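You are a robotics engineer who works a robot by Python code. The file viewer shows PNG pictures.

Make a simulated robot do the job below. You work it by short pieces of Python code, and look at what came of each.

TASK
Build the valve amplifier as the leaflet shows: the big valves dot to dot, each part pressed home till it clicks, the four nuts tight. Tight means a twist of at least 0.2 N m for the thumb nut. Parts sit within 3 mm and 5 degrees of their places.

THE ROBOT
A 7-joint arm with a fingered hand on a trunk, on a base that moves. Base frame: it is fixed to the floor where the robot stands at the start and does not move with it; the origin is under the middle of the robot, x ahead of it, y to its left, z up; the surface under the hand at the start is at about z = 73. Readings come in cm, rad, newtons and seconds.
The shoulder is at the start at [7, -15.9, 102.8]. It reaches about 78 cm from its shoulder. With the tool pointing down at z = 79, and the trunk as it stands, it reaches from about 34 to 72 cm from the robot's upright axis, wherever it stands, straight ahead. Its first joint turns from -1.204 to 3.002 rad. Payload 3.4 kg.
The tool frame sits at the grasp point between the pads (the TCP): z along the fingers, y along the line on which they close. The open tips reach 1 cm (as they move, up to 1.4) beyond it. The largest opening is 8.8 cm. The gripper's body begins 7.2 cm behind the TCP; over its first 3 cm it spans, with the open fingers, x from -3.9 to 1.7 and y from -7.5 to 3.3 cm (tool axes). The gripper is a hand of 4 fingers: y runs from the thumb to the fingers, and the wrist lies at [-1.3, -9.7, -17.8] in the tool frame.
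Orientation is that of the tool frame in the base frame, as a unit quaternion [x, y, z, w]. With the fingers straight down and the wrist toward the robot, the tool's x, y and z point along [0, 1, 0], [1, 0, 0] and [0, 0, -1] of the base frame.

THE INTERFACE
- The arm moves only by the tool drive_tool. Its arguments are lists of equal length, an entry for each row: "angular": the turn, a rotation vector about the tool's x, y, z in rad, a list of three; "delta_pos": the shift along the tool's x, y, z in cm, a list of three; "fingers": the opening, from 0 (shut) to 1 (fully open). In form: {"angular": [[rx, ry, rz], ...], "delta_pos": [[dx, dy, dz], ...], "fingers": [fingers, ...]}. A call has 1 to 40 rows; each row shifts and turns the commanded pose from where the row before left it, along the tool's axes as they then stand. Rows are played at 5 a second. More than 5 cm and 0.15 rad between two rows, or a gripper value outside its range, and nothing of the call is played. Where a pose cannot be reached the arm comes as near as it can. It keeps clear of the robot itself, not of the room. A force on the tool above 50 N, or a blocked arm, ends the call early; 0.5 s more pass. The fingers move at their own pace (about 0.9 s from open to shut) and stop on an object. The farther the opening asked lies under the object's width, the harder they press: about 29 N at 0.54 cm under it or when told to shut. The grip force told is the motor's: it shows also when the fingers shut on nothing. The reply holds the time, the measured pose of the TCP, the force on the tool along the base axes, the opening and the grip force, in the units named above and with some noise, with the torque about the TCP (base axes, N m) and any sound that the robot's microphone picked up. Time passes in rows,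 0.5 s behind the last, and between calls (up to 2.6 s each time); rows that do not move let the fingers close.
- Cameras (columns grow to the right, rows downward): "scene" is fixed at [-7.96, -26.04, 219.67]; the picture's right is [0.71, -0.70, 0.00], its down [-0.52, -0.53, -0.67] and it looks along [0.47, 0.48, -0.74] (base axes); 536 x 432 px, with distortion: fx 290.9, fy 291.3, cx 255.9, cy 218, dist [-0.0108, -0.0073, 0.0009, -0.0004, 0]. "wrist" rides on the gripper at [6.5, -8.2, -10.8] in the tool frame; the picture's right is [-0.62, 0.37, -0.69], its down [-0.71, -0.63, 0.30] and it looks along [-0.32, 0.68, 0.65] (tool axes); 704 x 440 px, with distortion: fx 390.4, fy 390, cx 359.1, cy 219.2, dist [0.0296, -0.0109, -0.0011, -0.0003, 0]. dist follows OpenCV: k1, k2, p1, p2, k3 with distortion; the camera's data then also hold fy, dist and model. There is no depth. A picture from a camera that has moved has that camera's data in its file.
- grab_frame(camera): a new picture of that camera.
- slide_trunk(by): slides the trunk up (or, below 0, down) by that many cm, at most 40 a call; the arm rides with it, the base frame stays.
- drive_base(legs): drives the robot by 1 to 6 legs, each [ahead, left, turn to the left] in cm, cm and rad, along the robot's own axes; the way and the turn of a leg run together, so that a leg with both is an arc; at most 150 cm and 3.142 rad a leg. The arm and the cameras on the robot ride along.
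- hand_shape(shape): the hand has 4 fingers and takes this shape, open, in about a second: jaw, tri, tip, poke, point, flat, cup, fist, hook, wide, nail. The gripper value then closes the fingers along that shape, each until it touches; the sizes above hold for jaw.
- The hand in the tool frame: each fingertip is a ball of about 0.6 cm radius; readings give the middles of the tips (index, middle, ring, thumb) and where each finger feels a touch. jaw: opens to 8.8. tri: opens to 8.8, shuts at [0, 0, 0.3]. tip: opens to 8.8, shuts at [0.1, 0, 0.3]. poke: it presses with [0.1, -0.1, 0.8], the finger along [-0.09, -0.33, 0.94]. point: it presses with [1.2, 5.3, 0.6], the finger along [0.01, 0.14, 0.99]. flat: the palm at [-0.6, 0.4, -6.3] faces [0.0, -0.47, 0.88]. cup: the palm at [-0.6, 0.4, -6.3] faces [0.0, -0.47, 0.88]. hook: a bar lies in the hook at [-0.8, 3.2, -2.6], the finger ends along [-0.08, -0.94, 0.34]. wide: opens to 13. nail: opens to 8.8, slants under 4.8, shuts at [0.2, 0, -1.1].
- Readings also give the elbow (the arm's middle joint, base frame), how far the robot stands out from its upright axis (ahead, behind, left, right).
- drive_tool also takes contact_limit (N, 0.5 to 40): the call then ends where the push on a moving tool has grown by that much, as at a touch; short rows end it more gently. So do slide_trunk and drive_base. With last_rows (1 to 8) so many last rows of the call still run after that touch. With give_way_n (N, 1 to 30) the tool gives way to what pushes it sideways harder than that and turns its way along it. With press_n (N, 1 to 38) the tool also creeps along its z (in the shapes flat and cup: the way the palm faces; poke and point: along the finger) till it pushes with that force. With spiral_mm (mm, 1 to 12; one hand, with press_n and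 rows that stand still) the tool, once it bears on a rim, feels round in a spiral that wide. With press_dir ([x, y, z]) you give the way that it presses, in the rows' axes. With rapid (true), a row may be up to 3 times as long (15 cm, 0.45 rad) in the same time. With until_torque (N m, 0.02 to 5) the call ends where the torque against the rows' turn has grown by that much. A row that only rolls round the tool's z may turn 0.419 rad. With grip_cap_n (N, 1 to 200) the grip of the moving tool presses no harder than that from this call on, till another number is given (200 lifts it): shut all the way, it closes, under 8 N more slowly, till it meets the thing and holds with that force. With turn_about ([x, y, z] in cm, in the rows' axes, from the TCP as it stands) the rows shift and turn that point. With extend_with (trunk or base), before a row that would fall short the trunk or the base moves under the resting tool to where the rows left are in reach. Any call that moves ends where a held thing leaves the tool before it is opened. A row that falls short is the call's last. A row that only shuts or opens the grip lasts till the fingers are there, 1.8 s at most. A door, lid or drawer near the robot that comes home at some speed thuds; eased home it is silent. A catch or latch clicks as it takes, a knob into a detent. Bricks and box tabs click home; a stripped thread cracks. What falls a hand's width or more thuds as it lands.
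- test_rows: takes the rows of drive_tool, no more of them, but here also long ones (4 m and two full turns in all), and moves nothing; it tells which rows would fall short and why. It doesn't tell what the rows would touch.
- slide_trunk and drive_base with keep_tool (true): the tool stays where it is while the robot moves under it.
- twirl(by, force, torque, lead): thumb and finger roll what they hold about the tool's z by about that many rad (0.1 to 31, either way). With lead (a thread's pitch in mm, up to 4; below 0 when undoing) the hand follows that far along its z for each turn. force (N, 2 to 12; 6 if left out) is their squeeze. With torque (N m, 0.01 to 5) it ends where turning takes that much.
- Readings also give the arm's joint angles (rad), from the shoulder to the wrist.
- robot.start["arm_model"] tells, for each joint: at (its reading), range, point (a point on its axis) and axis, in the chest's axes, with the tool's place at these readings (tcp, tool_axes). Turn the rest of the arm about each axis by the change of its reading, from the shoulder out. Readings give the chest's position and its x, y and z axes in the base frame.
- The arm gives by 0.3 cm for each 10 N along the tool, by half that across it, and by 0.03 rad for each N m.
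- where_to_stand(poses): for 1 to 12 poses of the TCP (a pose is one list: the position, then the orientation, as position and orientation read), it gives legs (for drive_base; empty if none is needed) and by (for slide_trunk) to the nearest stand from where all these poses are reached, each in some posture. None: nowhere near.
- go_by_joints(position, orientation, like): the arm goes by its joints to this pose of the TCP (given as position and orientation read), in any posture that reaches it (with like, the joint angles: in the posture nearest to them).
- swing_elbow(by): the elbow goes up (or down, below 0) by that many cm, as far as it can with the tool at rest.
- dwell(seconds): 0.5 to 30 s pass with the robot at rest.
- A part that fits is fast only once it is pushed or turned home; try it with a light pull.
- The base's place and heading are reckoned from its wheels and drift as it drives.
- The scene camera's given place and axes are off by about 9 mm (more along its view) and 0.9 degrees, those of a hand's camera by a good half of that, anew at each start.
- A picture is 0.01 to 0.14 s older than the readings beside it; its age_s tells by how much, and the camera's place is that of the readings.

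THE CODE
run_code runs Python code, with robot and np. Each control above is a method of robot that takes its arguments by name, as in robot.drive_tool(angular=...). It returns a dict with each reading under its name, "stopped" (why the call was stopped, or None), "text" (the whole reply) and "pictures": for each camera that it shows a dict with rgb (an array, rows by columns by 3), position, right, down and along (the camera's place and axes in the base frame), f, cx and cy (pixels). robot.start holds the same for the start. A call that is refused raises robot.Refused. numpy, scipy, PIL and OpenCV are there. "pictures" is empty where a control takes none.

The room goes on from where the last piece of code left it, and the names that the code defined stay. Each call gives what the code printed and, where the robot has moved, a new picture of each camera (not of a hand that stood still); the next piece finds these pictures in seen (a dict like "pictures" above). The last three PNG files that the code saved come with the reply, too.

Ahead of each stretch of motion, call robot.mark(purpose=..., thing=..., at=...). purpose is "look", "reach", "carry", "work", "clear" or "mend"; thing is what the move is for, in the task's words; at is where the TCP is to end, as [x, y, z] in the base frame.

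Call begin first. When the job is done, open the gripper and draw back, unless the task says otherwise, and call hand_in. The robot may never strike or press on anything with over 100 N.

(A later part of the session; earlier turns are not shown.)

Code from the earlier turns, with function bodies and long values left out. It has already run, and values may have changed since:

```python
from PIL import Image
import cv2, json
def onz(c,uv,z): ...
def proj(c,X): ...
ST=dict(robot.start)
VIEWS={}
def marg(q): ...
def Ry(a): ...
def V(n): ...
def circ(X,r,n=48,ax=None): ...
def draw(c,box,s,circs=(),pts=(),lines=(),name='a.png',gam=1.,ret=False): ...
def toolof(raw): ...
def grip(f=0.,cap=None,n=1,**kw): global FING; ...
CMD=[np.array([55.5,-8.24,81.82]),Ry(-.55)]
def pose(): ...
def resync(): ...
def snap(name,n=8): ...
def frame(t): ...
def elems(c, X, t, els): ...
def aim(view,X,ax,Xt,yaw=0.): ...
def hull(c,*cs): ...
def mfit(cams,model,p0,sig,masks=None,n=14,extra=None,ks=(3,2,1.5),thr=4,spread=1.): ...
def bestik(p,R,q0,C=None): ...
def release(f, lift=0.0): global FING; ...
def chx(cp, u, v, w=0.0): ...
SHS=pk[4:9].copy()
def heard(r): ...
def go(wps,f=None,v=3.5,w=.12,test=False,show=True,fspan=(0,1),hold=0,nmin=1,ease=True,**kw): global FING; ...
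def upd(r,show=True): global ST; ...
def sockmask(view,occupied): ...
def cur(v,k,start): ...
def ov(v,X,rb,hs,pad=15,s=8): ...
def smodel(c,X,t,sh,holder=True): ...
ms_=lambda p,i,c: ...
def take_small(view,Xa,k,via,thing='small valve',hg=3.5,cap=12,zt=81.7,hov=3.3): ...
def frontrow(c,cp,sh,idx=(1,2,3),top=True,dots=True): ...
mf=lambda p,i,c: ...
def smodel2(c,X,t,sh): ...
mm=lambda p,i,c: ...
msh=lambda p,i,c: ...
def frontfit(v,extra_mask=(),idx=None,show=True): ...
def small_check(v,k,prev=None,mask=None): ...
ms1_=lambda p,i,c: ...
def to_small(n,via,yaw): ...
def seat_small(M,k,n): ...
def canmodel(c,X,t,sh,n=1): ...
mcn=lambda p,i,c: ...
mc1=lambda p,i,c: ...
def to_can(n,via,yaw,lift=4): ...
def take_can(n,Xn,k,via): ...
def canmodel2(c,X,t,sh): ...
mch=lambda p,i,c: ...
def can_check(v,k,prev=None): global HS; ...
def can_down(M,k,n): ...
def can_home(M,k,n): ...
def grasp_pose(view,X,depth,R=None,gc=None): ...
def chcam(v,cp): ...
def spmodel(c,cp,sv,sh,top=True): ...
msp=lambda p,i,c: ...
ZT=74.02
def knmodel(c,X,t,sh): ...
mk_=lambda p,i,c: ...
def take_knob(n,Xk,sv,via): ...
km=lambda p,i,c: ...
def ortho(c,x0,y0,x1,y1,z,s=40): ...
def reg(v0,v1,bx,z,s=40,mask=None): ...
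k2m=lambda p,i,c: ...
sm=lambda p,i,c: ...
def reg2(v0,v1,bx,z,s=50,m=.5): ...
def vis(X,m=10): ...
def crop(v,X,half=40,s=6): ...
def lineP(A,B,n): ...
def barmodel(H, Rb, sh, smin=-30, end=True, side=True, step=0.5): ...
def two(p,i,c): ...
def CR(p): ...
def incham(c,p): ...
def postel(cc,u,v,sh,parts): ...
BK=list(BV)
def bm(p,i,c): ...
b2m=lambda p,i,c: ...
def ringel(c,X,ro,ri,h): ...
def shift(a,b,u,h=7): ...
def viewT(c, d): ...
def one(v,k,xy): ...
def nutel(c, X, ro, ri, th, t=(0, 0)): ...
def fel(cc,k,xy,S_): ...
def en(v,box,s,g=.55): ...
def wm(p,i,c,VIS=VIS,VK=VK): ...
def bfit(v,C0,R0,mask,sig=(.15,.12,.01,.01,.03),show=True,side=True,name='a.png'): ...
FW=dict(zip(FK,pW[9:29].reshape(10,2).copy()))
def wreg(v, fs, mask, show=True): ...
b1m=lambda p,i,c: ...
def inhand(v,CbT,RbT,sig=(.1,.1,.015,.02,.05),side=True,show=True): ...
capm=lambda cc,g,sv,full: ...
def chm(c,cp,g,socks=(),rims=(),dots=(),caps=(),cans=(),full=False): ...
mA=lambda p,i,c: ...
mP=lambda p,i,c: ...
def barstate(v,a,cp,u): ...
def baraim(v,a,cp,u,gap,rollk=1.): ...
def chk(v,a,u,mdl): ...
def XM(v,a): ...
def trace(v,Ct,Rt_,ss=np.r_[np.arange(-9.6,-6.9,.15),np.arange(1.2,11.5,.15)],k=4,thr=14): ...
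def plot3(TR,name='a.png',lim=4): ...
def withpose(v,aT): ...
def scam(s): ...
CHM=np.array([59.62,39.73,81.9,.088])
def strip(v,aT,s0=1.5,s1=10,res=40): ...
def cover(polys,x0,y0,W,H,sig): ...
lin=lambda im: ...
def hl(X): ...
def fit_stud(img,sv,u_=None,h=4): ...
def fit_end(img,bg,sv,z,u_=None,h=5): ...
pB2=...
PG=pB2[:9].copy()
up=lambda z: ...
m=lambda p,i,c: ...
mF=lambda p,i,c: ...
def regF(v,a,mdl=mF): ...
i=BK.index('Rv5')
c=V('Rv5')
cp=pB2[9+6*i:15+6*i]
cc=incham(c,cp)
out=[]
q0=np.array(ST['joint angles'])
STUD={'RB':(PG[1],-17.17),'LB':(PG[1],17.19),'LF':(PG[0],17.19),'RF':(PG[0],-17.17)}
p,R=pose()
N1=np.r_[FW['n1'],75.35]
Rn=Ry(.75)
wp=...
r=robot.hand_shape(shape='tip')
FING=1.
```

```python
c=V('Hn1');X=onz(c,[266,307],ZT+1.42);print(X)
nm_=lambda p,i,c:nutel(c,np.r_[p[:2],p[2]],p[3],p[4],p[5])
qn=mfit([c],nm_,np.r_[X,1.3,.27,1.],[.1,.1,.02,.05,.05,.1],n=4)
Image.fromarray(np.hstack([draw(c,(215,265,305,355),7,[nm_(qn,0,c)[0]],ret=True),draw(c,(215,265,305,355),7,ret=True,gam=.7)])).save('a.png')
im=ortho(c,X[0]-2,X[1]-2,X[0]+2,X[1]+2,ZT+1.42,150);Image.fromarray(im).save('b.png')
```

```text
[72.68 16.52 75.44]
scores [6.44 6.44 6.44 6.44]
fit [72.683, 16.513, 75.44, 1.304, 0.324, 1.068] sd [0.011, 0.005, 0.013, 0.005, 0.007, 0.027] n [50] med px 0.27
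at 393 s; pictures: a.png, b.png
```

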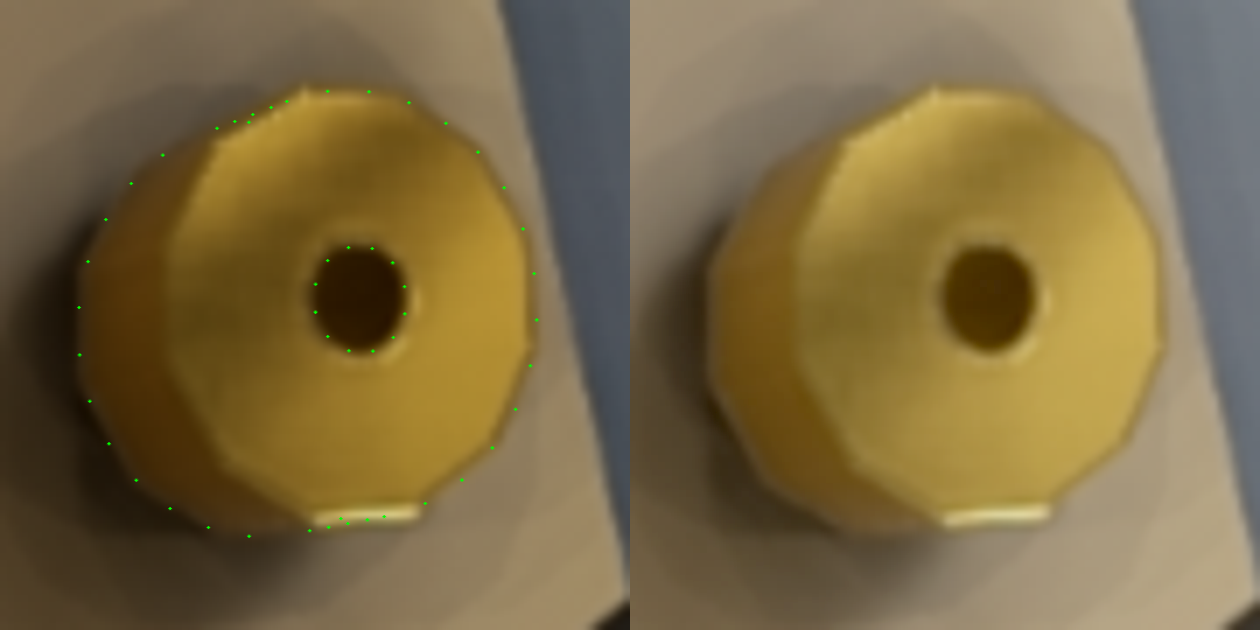

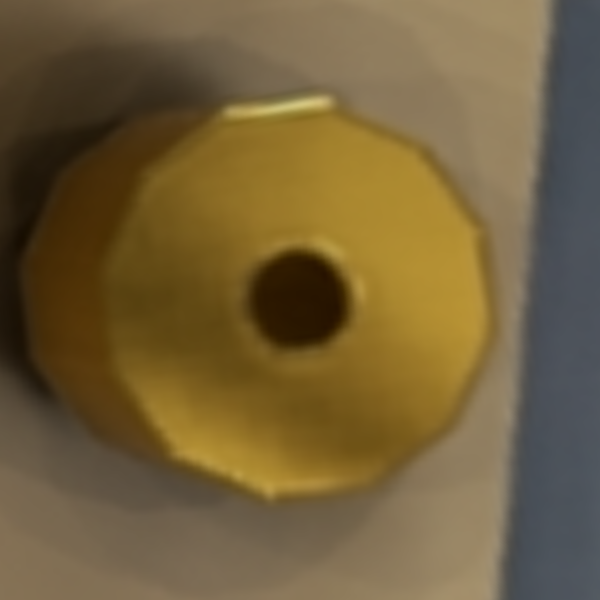

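```python
def nutpoly(c,X,t,a0,sh):
    ap,ri,th=sh;F=frame(t);o=F.T@(c['position']-X);o2=o[:2];P_=[];T_=[]
    for k in range(12):
        a=a0+k*np.pi/6;n_=np.array([np.cos(a),np.sin(a),0]);e=np.array([-np.sin(a),np.cos(a),0]);hw=ap*np.tan(np.pi/12);front=o2@n_[:2]>ap
        for s in (-.6,0,.6):
            P_.append(n_*ap+e*s*hw+[0,0,-th+.02 if front else -.03]);T_.append(e)
            if front: P_.append(n_*(ap-.02)+e*s*hw+[0,0,-.02]);T_.append(e)
            else: P_.append(n_*ap+e*(s+.3)*hw+[0,0,-.03]);T_.append(e)
    a=np.linspace(0,2*np.pi,16,endpoint=False);P_+=list(np.c_[ri*np.cos(a),ri*np.sin(a),-.03+0*a]);T_+=list(np.c_[-np.sin(a),np.cos(a),0*a])
    return X+np.array(P_)@F.T,np.array(T_)@F.T
pm=lambda p,i,c:nutpoly(c,p[:3],(0,0),p[3],p[4:7])
qn=mfit([c],pm,np.r_[qn[:3],.405,1.3,.32,1.],[.05,.05,.02,.08,.04,.04,.1],n=5);NSH=qn[4:7].copy()
draw(c,(215,265,305,355),7,[pm(qn,0,c)[0]])
yn=qn[3]+np.round((.8-qn[3])/(np.pi/6))*np.pi/6;print(yn)
pt,Rt=grasp_pose('Hn1',np.r_[qn[:2],ZT+1.33],0,R=Ry(yn),gc=np.array([.1,-.08]));print(pt)
w1=[(pt+[0,0,2.8],Rt),(pt+[0,0,.7],Rt),(pt,Rt)]
if go(w1,test=True): go(w1,f=.43,fspan=(0,.55),v=1.1,w=.08,hold=1);snap('on1');print(ST['fingertips'])
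```

```text
scores [6.23 6.23 6.23 6.23 6.23]
fit [72.696, 16.521, 75.442, 0.415, 1.309, 0.327, 1.073] sd [0.009, 0.004, 0.013, 0.017, 0.004, 0.006, 0.02] n [88] med px 0.2
0.9385835680953176
[72.68 16.47 75.63]
t=395.0 p=[72.89, 16.44, 75.49] F=[0.0, -0.2, 0.0] T=[0.01, -0.02, 0.01] w=3.83 g=0.0
   err [ 0.21 -0.03 -0.14] [0.54 0.18 0.11] q [1.337, 0.705, 1.674, 1.1, -1.299, -0.915, -0.7]
[[-0.01, 2.46, 0.24], [-0.72, -0.32, -3.99], [-2.08, -0.6, -4.64], [0.0, -2.59, 0.27]]
at 395 s; pictures: scene, wrist, a.png
```

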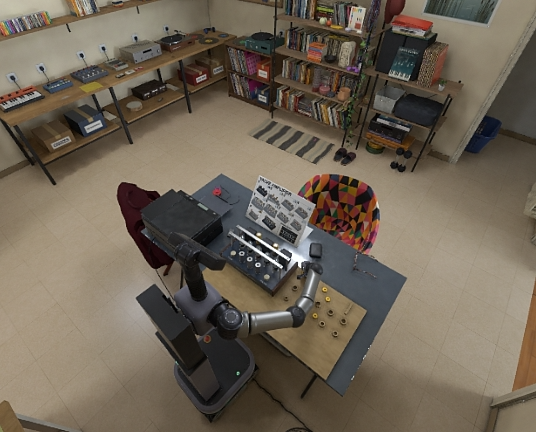

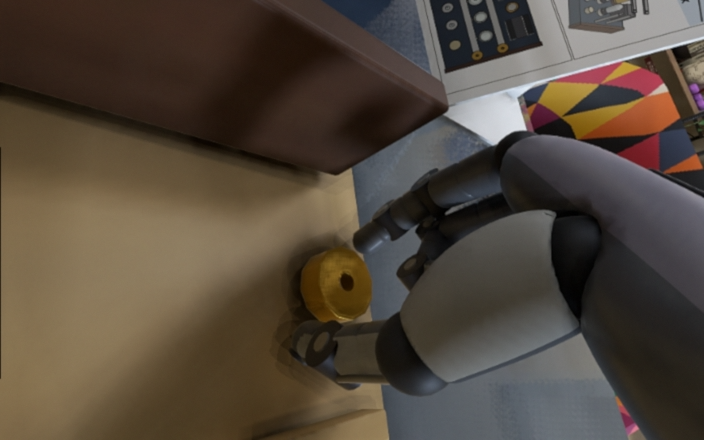

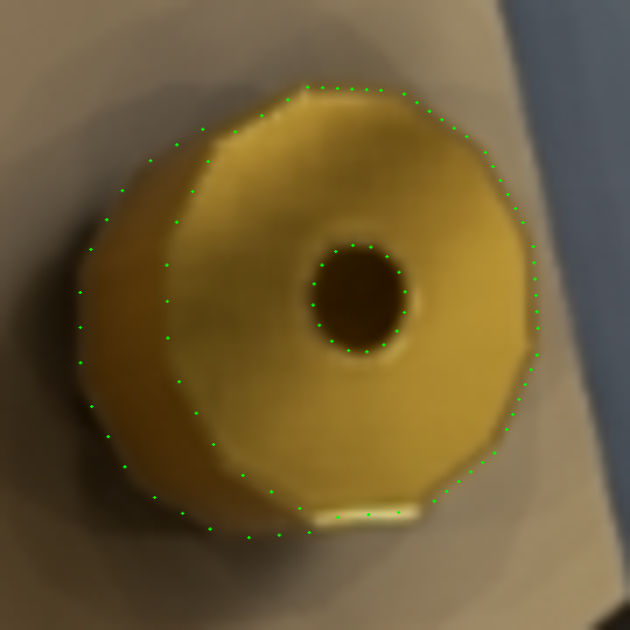

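```python
TN=[np.array([[288,345],[296,324],[312,317],[345,320],[385,318],[410,285],[420,400],[288,400]],float),np.array([[350,240],[365,222],[395,222],[385,250],[362,258]],float)]
def nutfit(v,X0,a0,t0=(0,0),sig=(.15,.15,.12,.02,.02,.06),mask=None,show=True,name='a.png'):
    c=V(v);m=lambda p,i,c:nutpoly(c,p[:3],p[3:5],p[5],NSH)
    p=mfit([c],m,np.r_[X0,t0,a0],sig,masks=[TN if mask is None else mask],n=6)
    tp,tR=toolof(VIEWS[v]);print('nut top in tool',tR.T@(p[:3]-tp),'axis',(tR.T@frame(p[3:5])[:,2]).round(3).tolist())
    if show: draw(c,(270,215,410,355),6,[m(p,0,c)[0]],gam=.7,name=name)
    return p
pn=nutfit('on1',qn[:3],qn[3],sig=(.15,.15,.12,.003,.003,.03))
```

```text
scores [6.44 6.44 6.44 6.44 6.44 6.44]
fit [72.777, 16.526, 75.411, 0.002, 0.0, 0.425] sd [0.019, 0.007, 0.02, 0.002, 0.002, 0.013] n [83] med px 0.23
nut top in tool [0.01 0.   0.09] axis [0.01, 0.006, -1.0]
at 395 s; pictures: a.png
```

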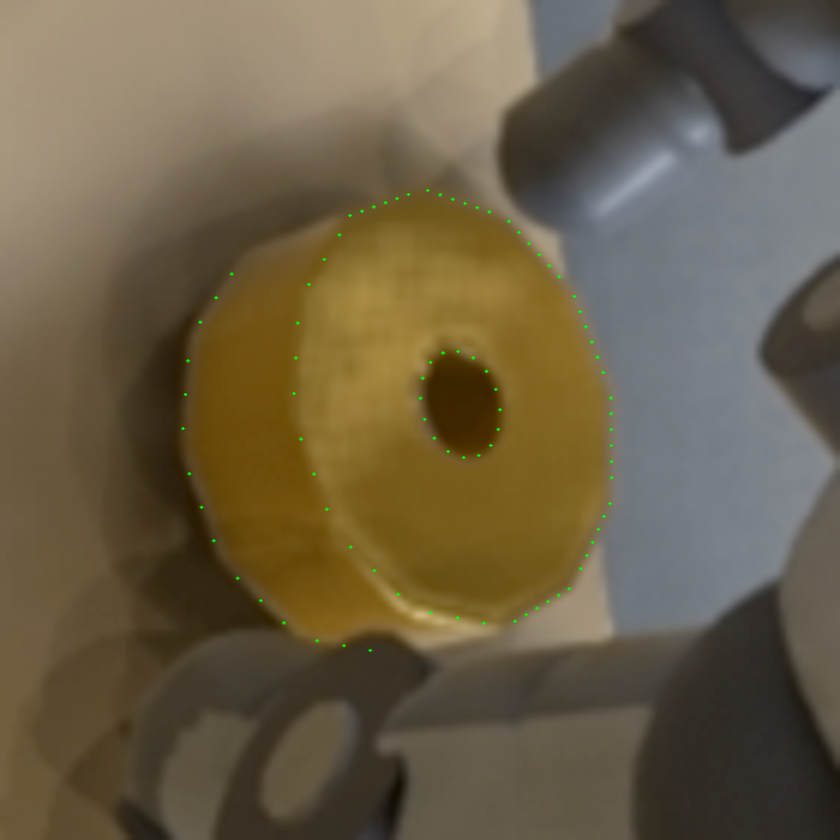

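```python
p,R=pose()
r=robot.drive_tool(angular=[[0,0,0]]*2,delta_pos=[[-.03,.04,.32],[0,0,0]],fingers=[FING,FING]);upd(r,False);CMD[0]=p+R@[-.03,.04,.32]
r=grip(0,6)
if r['grasp_force']<3: r=grip(0,6)
snap('gn1');TN=[np.array([[295,335],[303,313],[318,305],[345,308],[385,305],[410,285],[420,400],[288,400]],float),np.array([[340,245],[362,222],[395,222],[385,250],[362,262]],float)]
pn=nutfit('gn1',pn[:3],pn[5],sig=(.15,.15,.12,.03,.03,.05))
```

```text
t=397.1 p=[72.94, 16.39, 75.29] F=[-0.2, 0.0, 0.7] T=[0.02, 0.01, 0.01] w=2.2 g=6.3
   > mean force: [-0.65, -0.33, 0.54]
   > touch: [[0.04, 1.33, 0.36], -, -, [0.06, -1.19, 0.21]]
   tips [[0.12, 1.67, 0.23], [-0.67, -0.4, -4.28], [-2.09, -0.6, -4.92], [0.03, -1.68, 0.27]]
scores [6.11 6.1  6.1  6.1  6.1  6.1 ]
fit [72.946, 16.602, 75.508, 0.017, 0.021, 0.414] sd [0.028, 0.013, 0.032, 0.006, 0.009, 0.019] n [58] med px 0.26
nut top in tool [ 0.06  0.14 -0.28] axis [0.008, 0.031, -0.999]
at 397 s; pictures: scene, wrist, a.png
```

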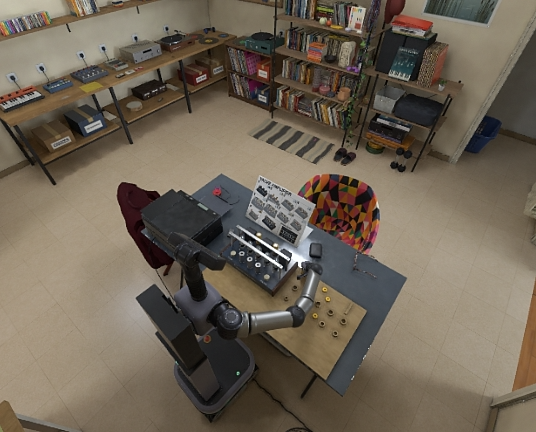

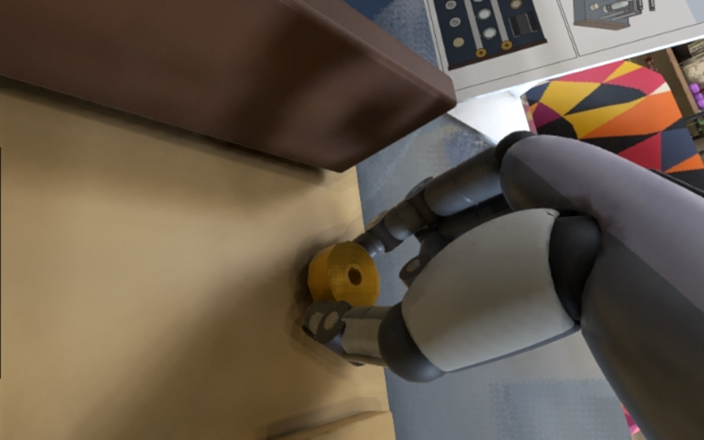

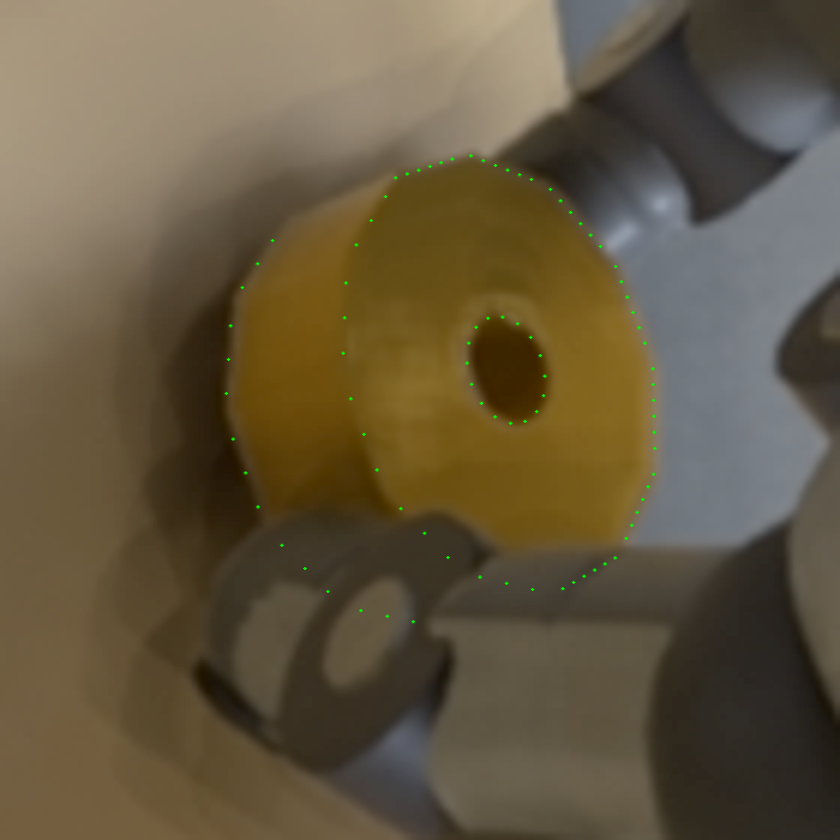

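```python
def nutT(v,pn):
    tp,tR=toolof(VIEWS[v]);return tR.T@(pn[:3]-tp),tR.T@frame(pn[3:5])[:,2],pn[5]-np.arctan2(tR[1,1],tR[0,1])
def nutW(v,T_):
    tp,tR=toolof(VIEWS[v]);ax=tR@T_[1];return tp+tR@T_[0],T_[2]+np.arctan2(tR[1,1],tR[0,1]),ax[:2]
NT=nutT('gn1',pn);S=chx(CHM,*STUD['RB'],PG[5]);p,R=pose();pt=S+[0,0,3.7]-R@[NT[0][0],NT[0][1],0]
wp=[(p+[0,0,3],R),(p+[-.3,0,14],R),((70,18.5,97),R),(pt+[.7,-.5,1.3],R),(pt,R)]
ok=go(wp+[(pt-[0,0,4],R)],test=True);print(ok,frame([.1,0])[:,2])
if ok:
    robot.mark(purpose='carry',thing='thumb nut',at=(S+[0,0,1]).tolist());go(wp,v=3.2,hold=1);snap('Pn1')
    X0,a0_,t0=nutW('Pn1',NT);pn=nutfit('Pn1',X0,a0_,t0,sig=(.1,.1,.1,.04,.04,.05))
```

```text
True [0.1 0.  1. ]
t=400.0 p=[64.3, 22.45, 97.26] F=[0.0, -0.4, 0.1] T=[0.02, 0.01, 0.0] w=2.2 g=5.6
   > touch: [[0.14, 1.29, 0.3], -, -, [-0.04, -1.15, 0.22]]
   err [ 0.26 -0.28  0.03] [0.54 0.18 0.11] q [1.724, 0.852, 1.752, 1.616, -1.356, -1.218, -0.141]
scores [6.62 6.61 6.61 6.61 6.61 6.61]
fit [64.351, 22.735, 97.549, 0.012, 0.016, 0.399] sd [0.029, 0.012, 0.032, 0.006, 0.01, 0.02] n [56] med px 0.23
nut top in tool [ 0.    0.19 -0.26] axis [0.008, 0.024, -1.0]
at 400 s; pictures: scene, wrist, a.png
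```

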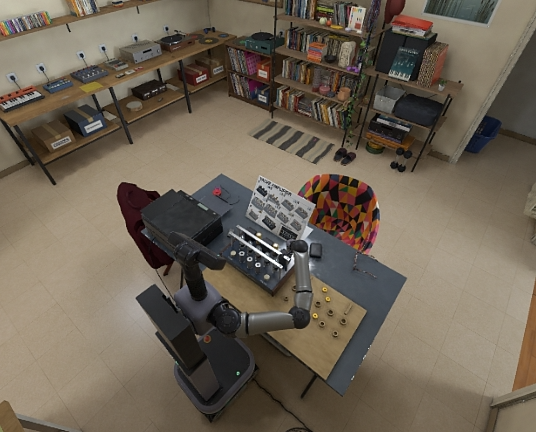

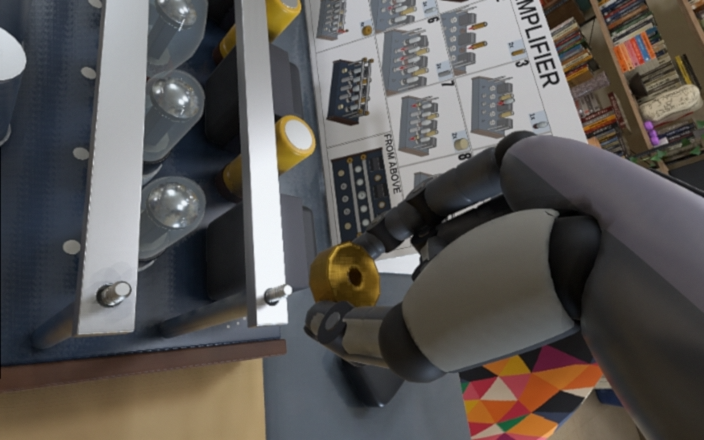

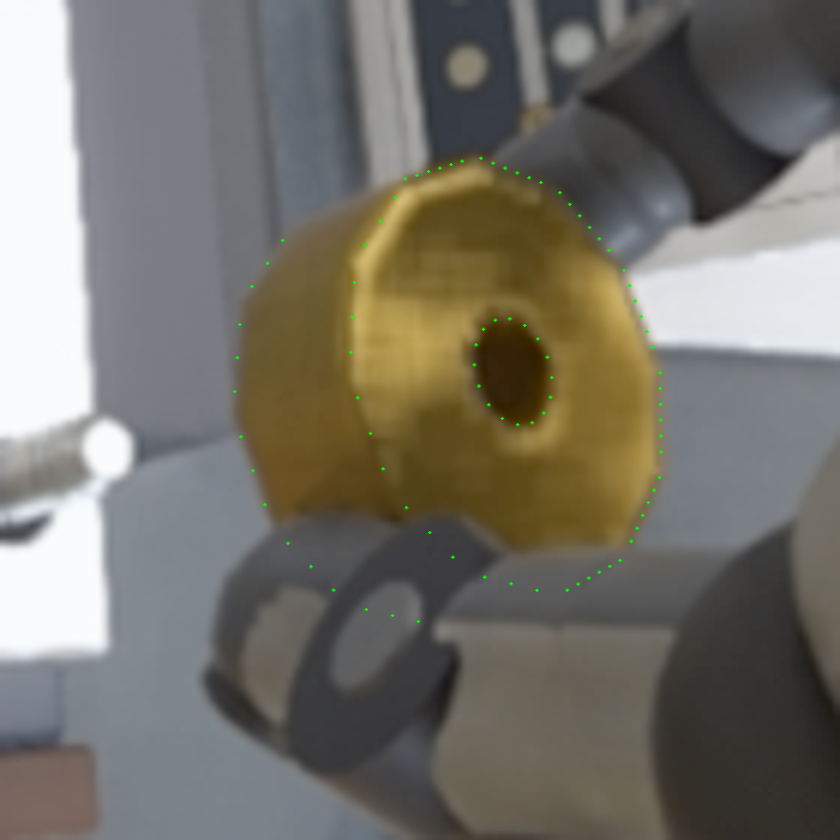

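```python
def studel(cc,k):
    u_,v_=STUD[k];return elems(cc,np.array([u_,v_,0.]),(0,0),[('c',PG[5],.205,'full',14),('s',10.75,.286,PG[5]-.2,.286,6)])
def stm(c,cp,studs,dots,bars=(),sv=-1):
    cc=incham(c,cp);L=[studel(cc,k) for k in studs]
    for k in dots: L.append(elems(cc,np.array([SHS[2],(3-k)*SHS[0],SHS[3]]),(0,0),[('c',0,SHS[4],'full',14)]))
    for j,u_ in enumerate(bars):
        o=cp[6+3*j:9+3*j];w=.785;e=sv*(17.18+1.19)+o[1];f=e-sv*13
        for x in (-w,w): L.append(lineP([u_+o[0]+x,e,10.43],[u_+o[0]+o[2]+x,f,10.43],16))
        L.append(lineP([u_+o[0]-w,e,10.43],[u_+o[0]+w,e,10.43],6))
    R=CR(cp);return cp[:3]+np.concatenate([l[0] for l in L])@R.T,np.concatenate([l[1] for l in L])@R.T
def regS(v,studs,dots,bars,sv,pn,p0=None,name='b.png',box=(0,60,400,400)):
    c=V(v);m=lambda p,i,c:stm(c,p,studs,dots,bars,sv);mk=[hull(c,circ(pn[:3],1.5),circ(pn[:3]-[0,0,1.1],1.5))]+TN+[np.array([[350,240],[420,170],[500,128],[704,100],[704,440],[400,440]],float)]
    n=len(bars);p=mfit([c],m,np.r_[CHM,0,0,np.zeros(3*n)] if p0 is None else p0,np.r_[.15,.15,.12,.002,.0015,.0015,np.tile([.06,.06,.04],n)],masks=[mk],n=5,ks=(4,3,2,1.5))
    draw(c,box,3,[m(p,0,c)[0]],name=name);return p
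def nutoff(pn,cp,k):
    S=cp[:3]+CR(cp)@[*STUD[k],PG[5]];ax=frame(pn[3:5])[:,2];Xb=pn[:3]-1.42*ax;print('nut bottom - stud top',(Xb-S).round(3).tolist(),'tilt',pn[3:5].round(3).tolist());return Xb,ax,S
cS=regS('Pn1',['RB','RF'],[3,4,5],[PG[0],PG[1]],-1,pn);Xb,ax,S=nutoff(pn,cS,'RB')
```

```text
scores [7.54 7.54 7.54 7.54 7.54]
fit [59.625, 39.805, 82.046, 0.087, 0.0, -0.0, -0.036, 0.007, 0.006, -0.03, -0.067, -0.005] sd [0.008, 0.008, 0.015, 0.001, 0.0, 0.001, 0.007, 0.008, 0.012, 0.011, 0.01, 0.016] n [169] med px 0.17
nut bottom - stud top [0.269, -0.244, 2.451] tilt [0.012, 0.016]
at 400 s; pictures: b.png
```

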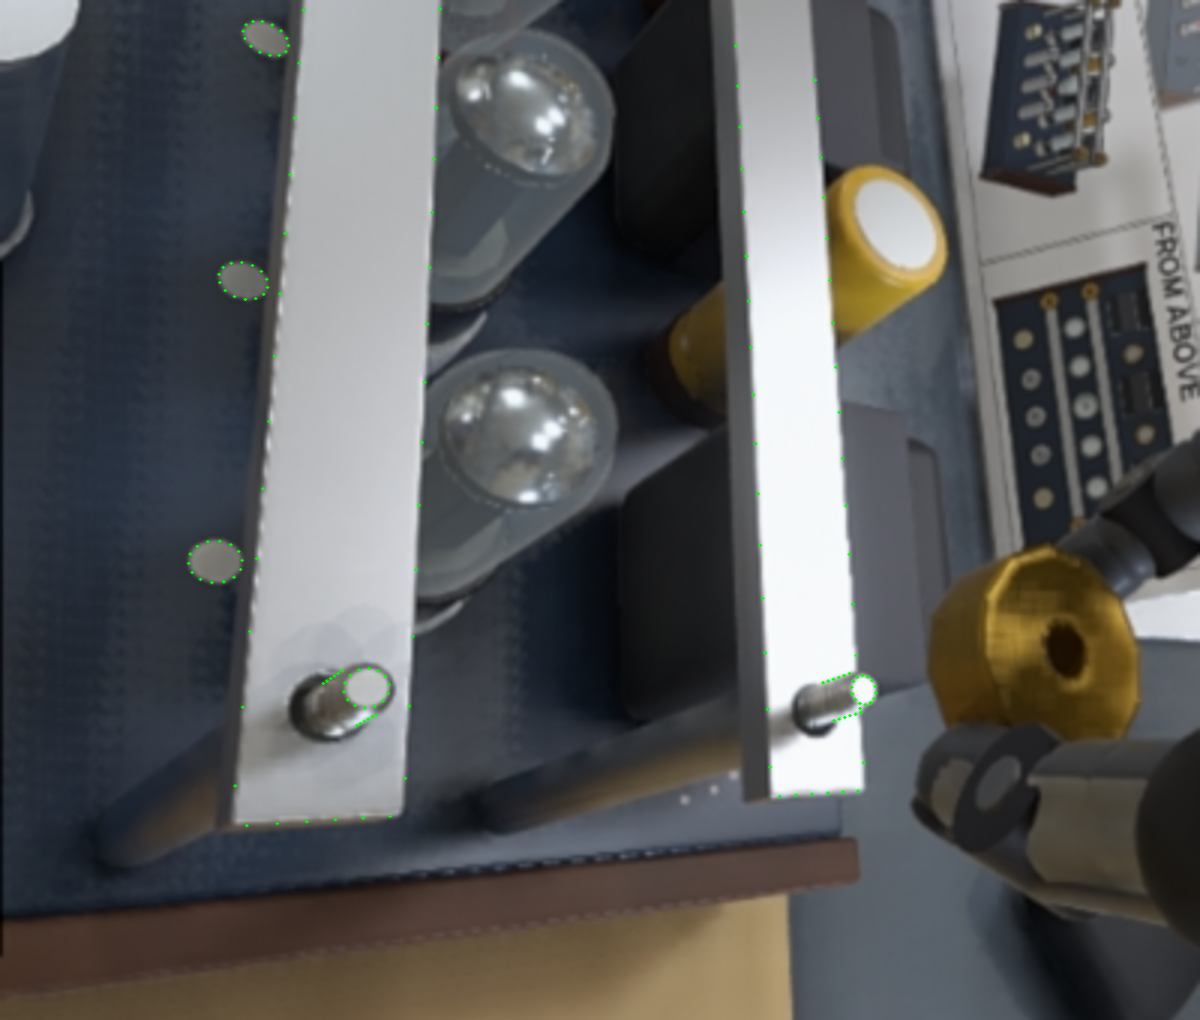

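```python
NT=nutT('Pn1',pn);pt,Rt=aim('Pn1',Xb,ax,S+[0,0,.4])
go([(pt+[0,0,.6],Rt),(pt,Rt)],v=.7,w=.02,hold=1);snap('Qn1')
X0,a0_,t0=nutW('Qn1',NT);pn=nutfit('Qn1',X0,a0_,t0,sig=(.1,.1,.1,.03,.03,.05))
cS=regS('Qn1',['RF'],[3,4,5],[PG[0],PG[1]],-1,pn,p0=cS);Xb,ax,S=nutoff(pn,cS,'RB')
```

```text
t=401.3 p=[63.91, 23.01, 95.06] F=[-1.1, -0.8, -0.8] T=[0.03, 0.0, 0.02] w=2.2 g=6.3
   > touch: [[0.01, 1.29, 0.32], -, -, [0.0, -1.15, 0.18]]
   err [ 0.15  0.05 -0.12] [ 0.21  0.43 -0.03] q [1.691, 0.878, 1.726, 1.67, -1.379, -1.15, -0.127]
scores [6.84 6.84 6.84 6.84 6.84 6.84]
fit [64.134, 23.063, 95.24, 0.002, -0.001, 0.417] sd [0.027, 0.012, 0.029, 0.006, 0.01, 0.019] n [56] med px 0.22
nut top in tool [-0.02  0.21 -0.23] axis [0.009, 0.019, -1.0]
scores [7.54 7.51 7.5  7.5  7.5 ]
fit [59.696, 39.735, 81.949, 0.087, 0.0, 0.001, -0.054, -0.007, 0.005, -0.057, -0.113, -0.009] sd [0.009, 0.011, 0.02, 0.001, 0.001, 0.001, 0.007, 0.008, 0.012, 0.015, 0.019, 0.017] n [132] med px 0.12
nut bottom - stud top [-0.02, 0.178, 0.245] tilt [0.002, -0.001]
at 401 s; pictures: scene, wrist, a.png, b.png
```

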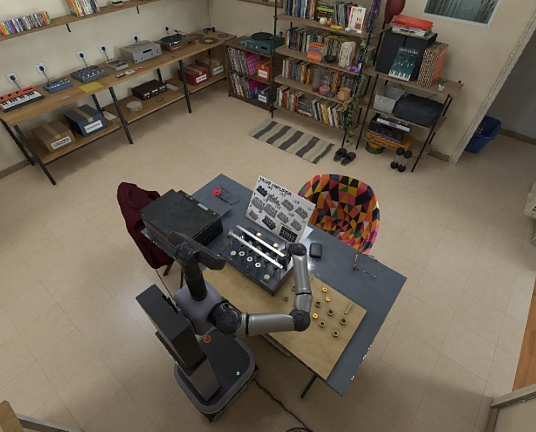

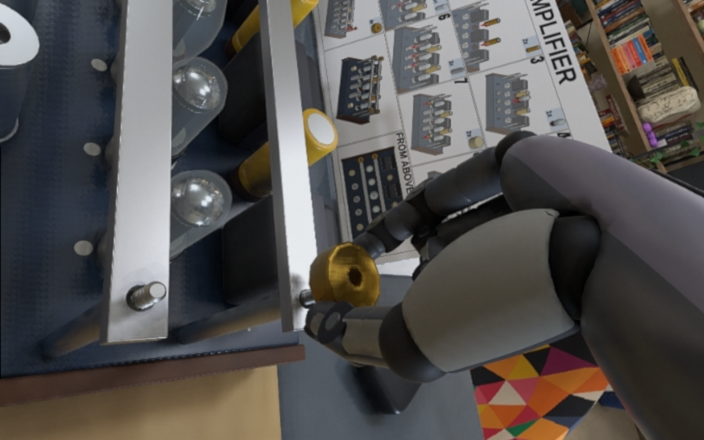

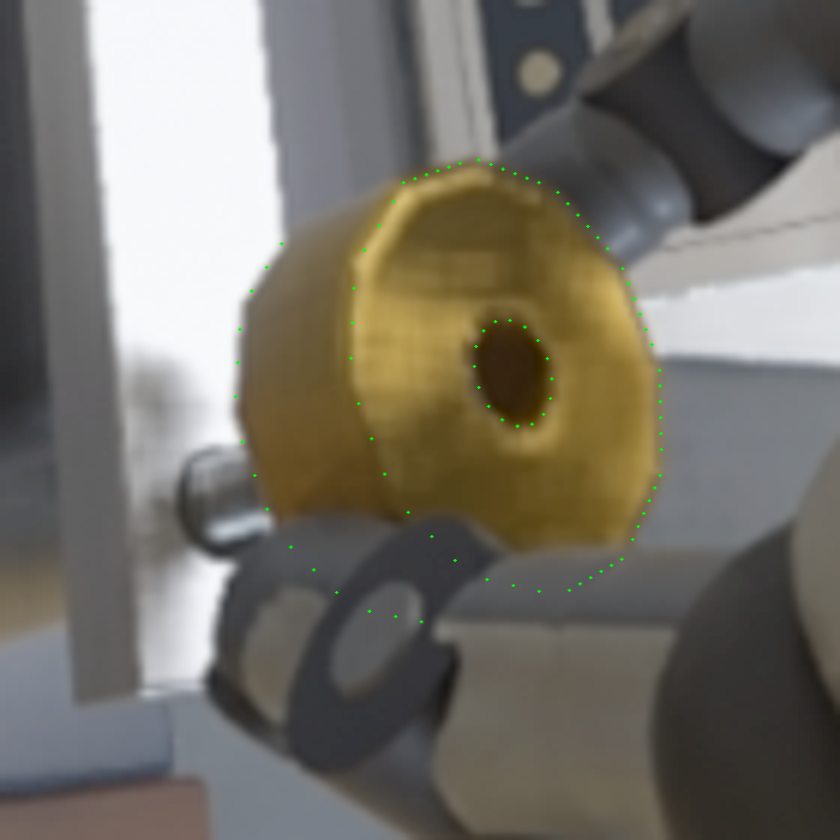

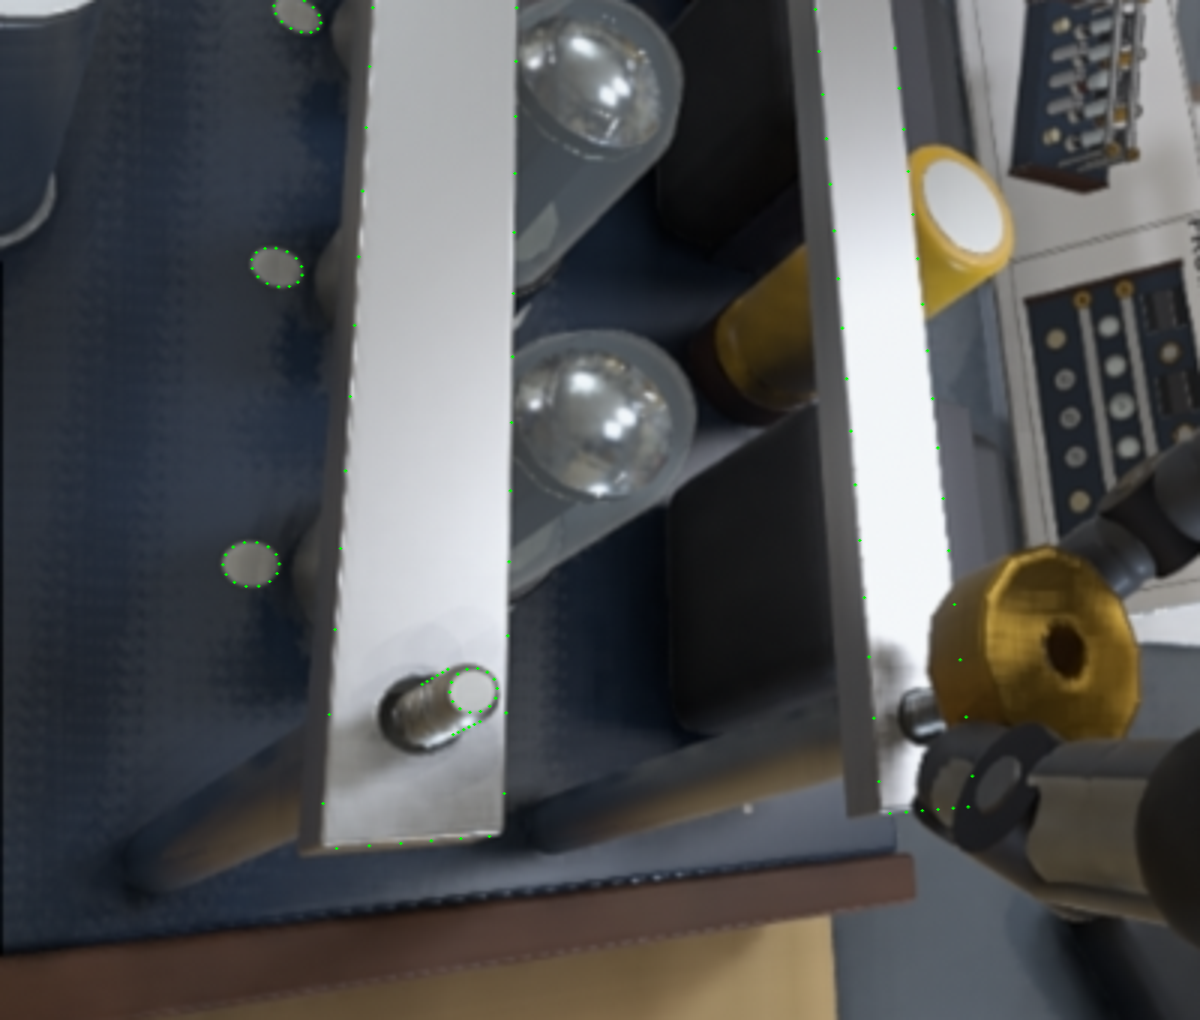

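```python
robot.mark(purpose='work',thing='thumb nut',at=(S+[0,0,.1]).tolist())
p,R=pose();d=np.array([.08,-.17,0])
go([(p+d+[0,0,-.05],R),(p+d+[0,0,-1.3],R)],v=.15,ease=False,contact_limit=2.2);snap('Rn1')
def look(v,NT,cS,k,studs,dots,bars,sv,sig=(.06,.06,.06,.03,.03,.05)):
    X0,a0_,t0=nutW(v,NT);pn=nutfit(v,X0,a0_,t0,sig=sig)
    cS=regS(v,studs,dots,bars,sv,pn,p0=cS);return (pn,cS)+nutoff(pn,cS,k)
pn,cS,Xb,ax,S=look('Rn1',NT,cS,'RB',['RF'],[3,4,5],PG[:2],-1)
```

```text
t=403.5 p=[63.94, 22.79, 94.69] F=[-0.3, 1.6, 0.8] T=[0.04, -0.02, 0.0] w=1.92 g=5.9
   > touch: [[0.0, 1.19, 0.3], -, -, [0.11, -1.35, 0.22]]
   > stopped in row 8: the force on the tool changed by as much as was asked
   err [ 0.1  -0.    0.81] [ 0.21  0.43 -0.03] q [1.686, 0.883, 1.716, 1.672, -1.377, -1.14, -0.136]
   (resynced)
scores [6.76 6.76 6.76 6.76 6.76 6.75]
fit [64.067, 22.968, 94.75, -0.027, -0.017, 0.383] sd [0.021, 0.01, 0.023, 0.006, 0.009, 0.018] n [56] med px 0.24
nut top in tool [-0.01  0.15 -0.24] axis [0.022, -0.011, -1.0]
scores [7.48 7.48 7.48 7.48 7.48]
fit [59.629, 39.824, 81.945, 0.087, 0.0, 0.001, -0.057, -0.001, 0.0, -0.052, -0.113, -0.006] sd [0.008, 0.012, 0.02, 0.001, 0.001, 0.001, 0.007, 0.008, 0.013, 0.016, 0.04, 0.017] n [130] med px 0.12
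nut bottom - stud top [0.017, 0.018, -0.235] tilt [-0.027, -0.017]
at 404 s; pictures: scene, wrist, a.png, b.png
```

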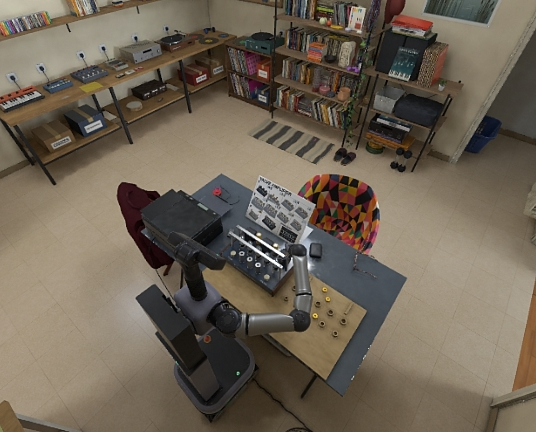

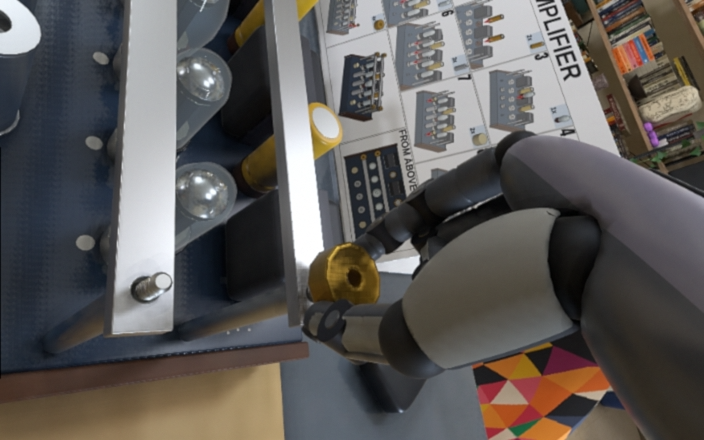

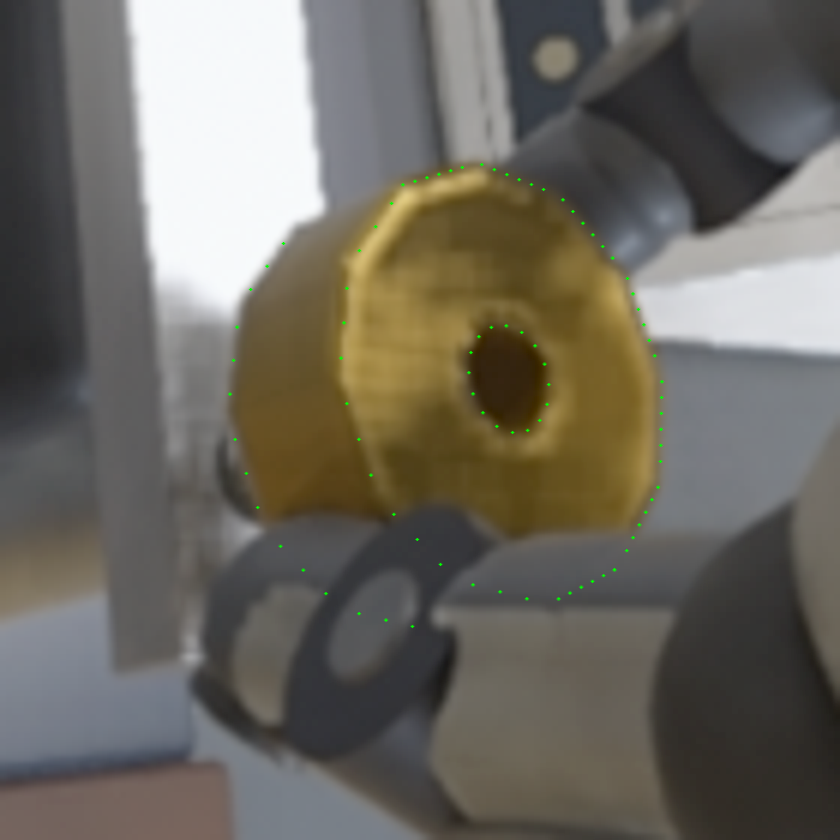

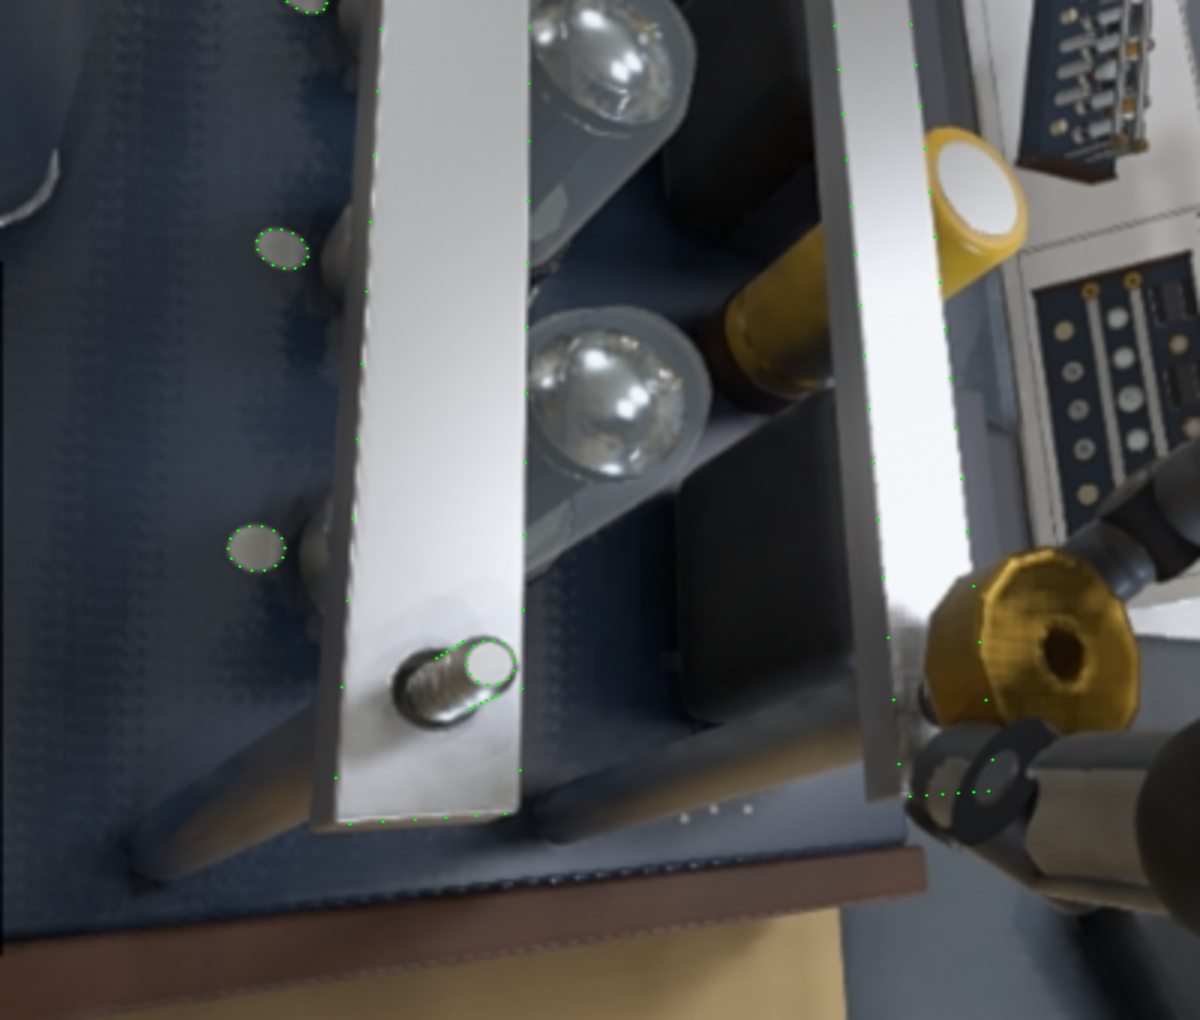

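```python
p,R=pose();d=np.array([.13,.07,0]);dn=(R.T@[0,0,-1.]).tolist()
r=robot.drive_tool(angular=[[0,0,0]]*5,delta_pos=[(R.T@d/2).tolist()]*2+[[0,0,0]]*3,fingers=[0]*5,press_n=2.,press_dir=dn);upd(r);resync();snap('Sn1')
NT=nutT('Rn1',pn);pn,cS,Xb,ax,S=look('Sn1',NT,cS,'RB',['RF'],[4,5],PG[:2],-1)
```

```text
t=405.0 p=[64.13, 22.88, 94.33] F=[0.0, -0.8, -0.8] T=[0.01, 0.05, 0.02] w=1.91 g=6.0
   > mean force: [-0.01, 0.31, -0.31]
   > touch: [[0.04, 1.2, 0.28], -, -, [0.03, -1.23, 0.28]]
scores [6.6  6.6  6.6  6.6  6.59 6.52]
fit [64.287, 22.773, 94.401, -0.02, -0.016, 0.389] sd [0.022, 0.01, 0.024, 0.006, 0.01, 0.02] n [53] med px 0.28
nut top in tool [-0.03  0.14 -0.21] axis [0.018, -0.006, -1.0]
scores [7.5  7.5  7.5  7.49 7.49]
fit [59.638, 39.639, 81.91, 0.087, 0.001, 0.001, -0.064, -0.002, 0.012, -0.053, -0.113, -0.01] sd [0.012, 0.012, 0.023, 0.001, 0.001, 0.001, 0.007, 0.008, 0.014, 0.016, 0.04, 0.018] n [117] med px 0.1
nut bottom - stud top [0.227, 0.014, -0.546] tilt [-0.02, -0.016]
at 405 s; pictures: scene, wrist, a.png, b.png
```

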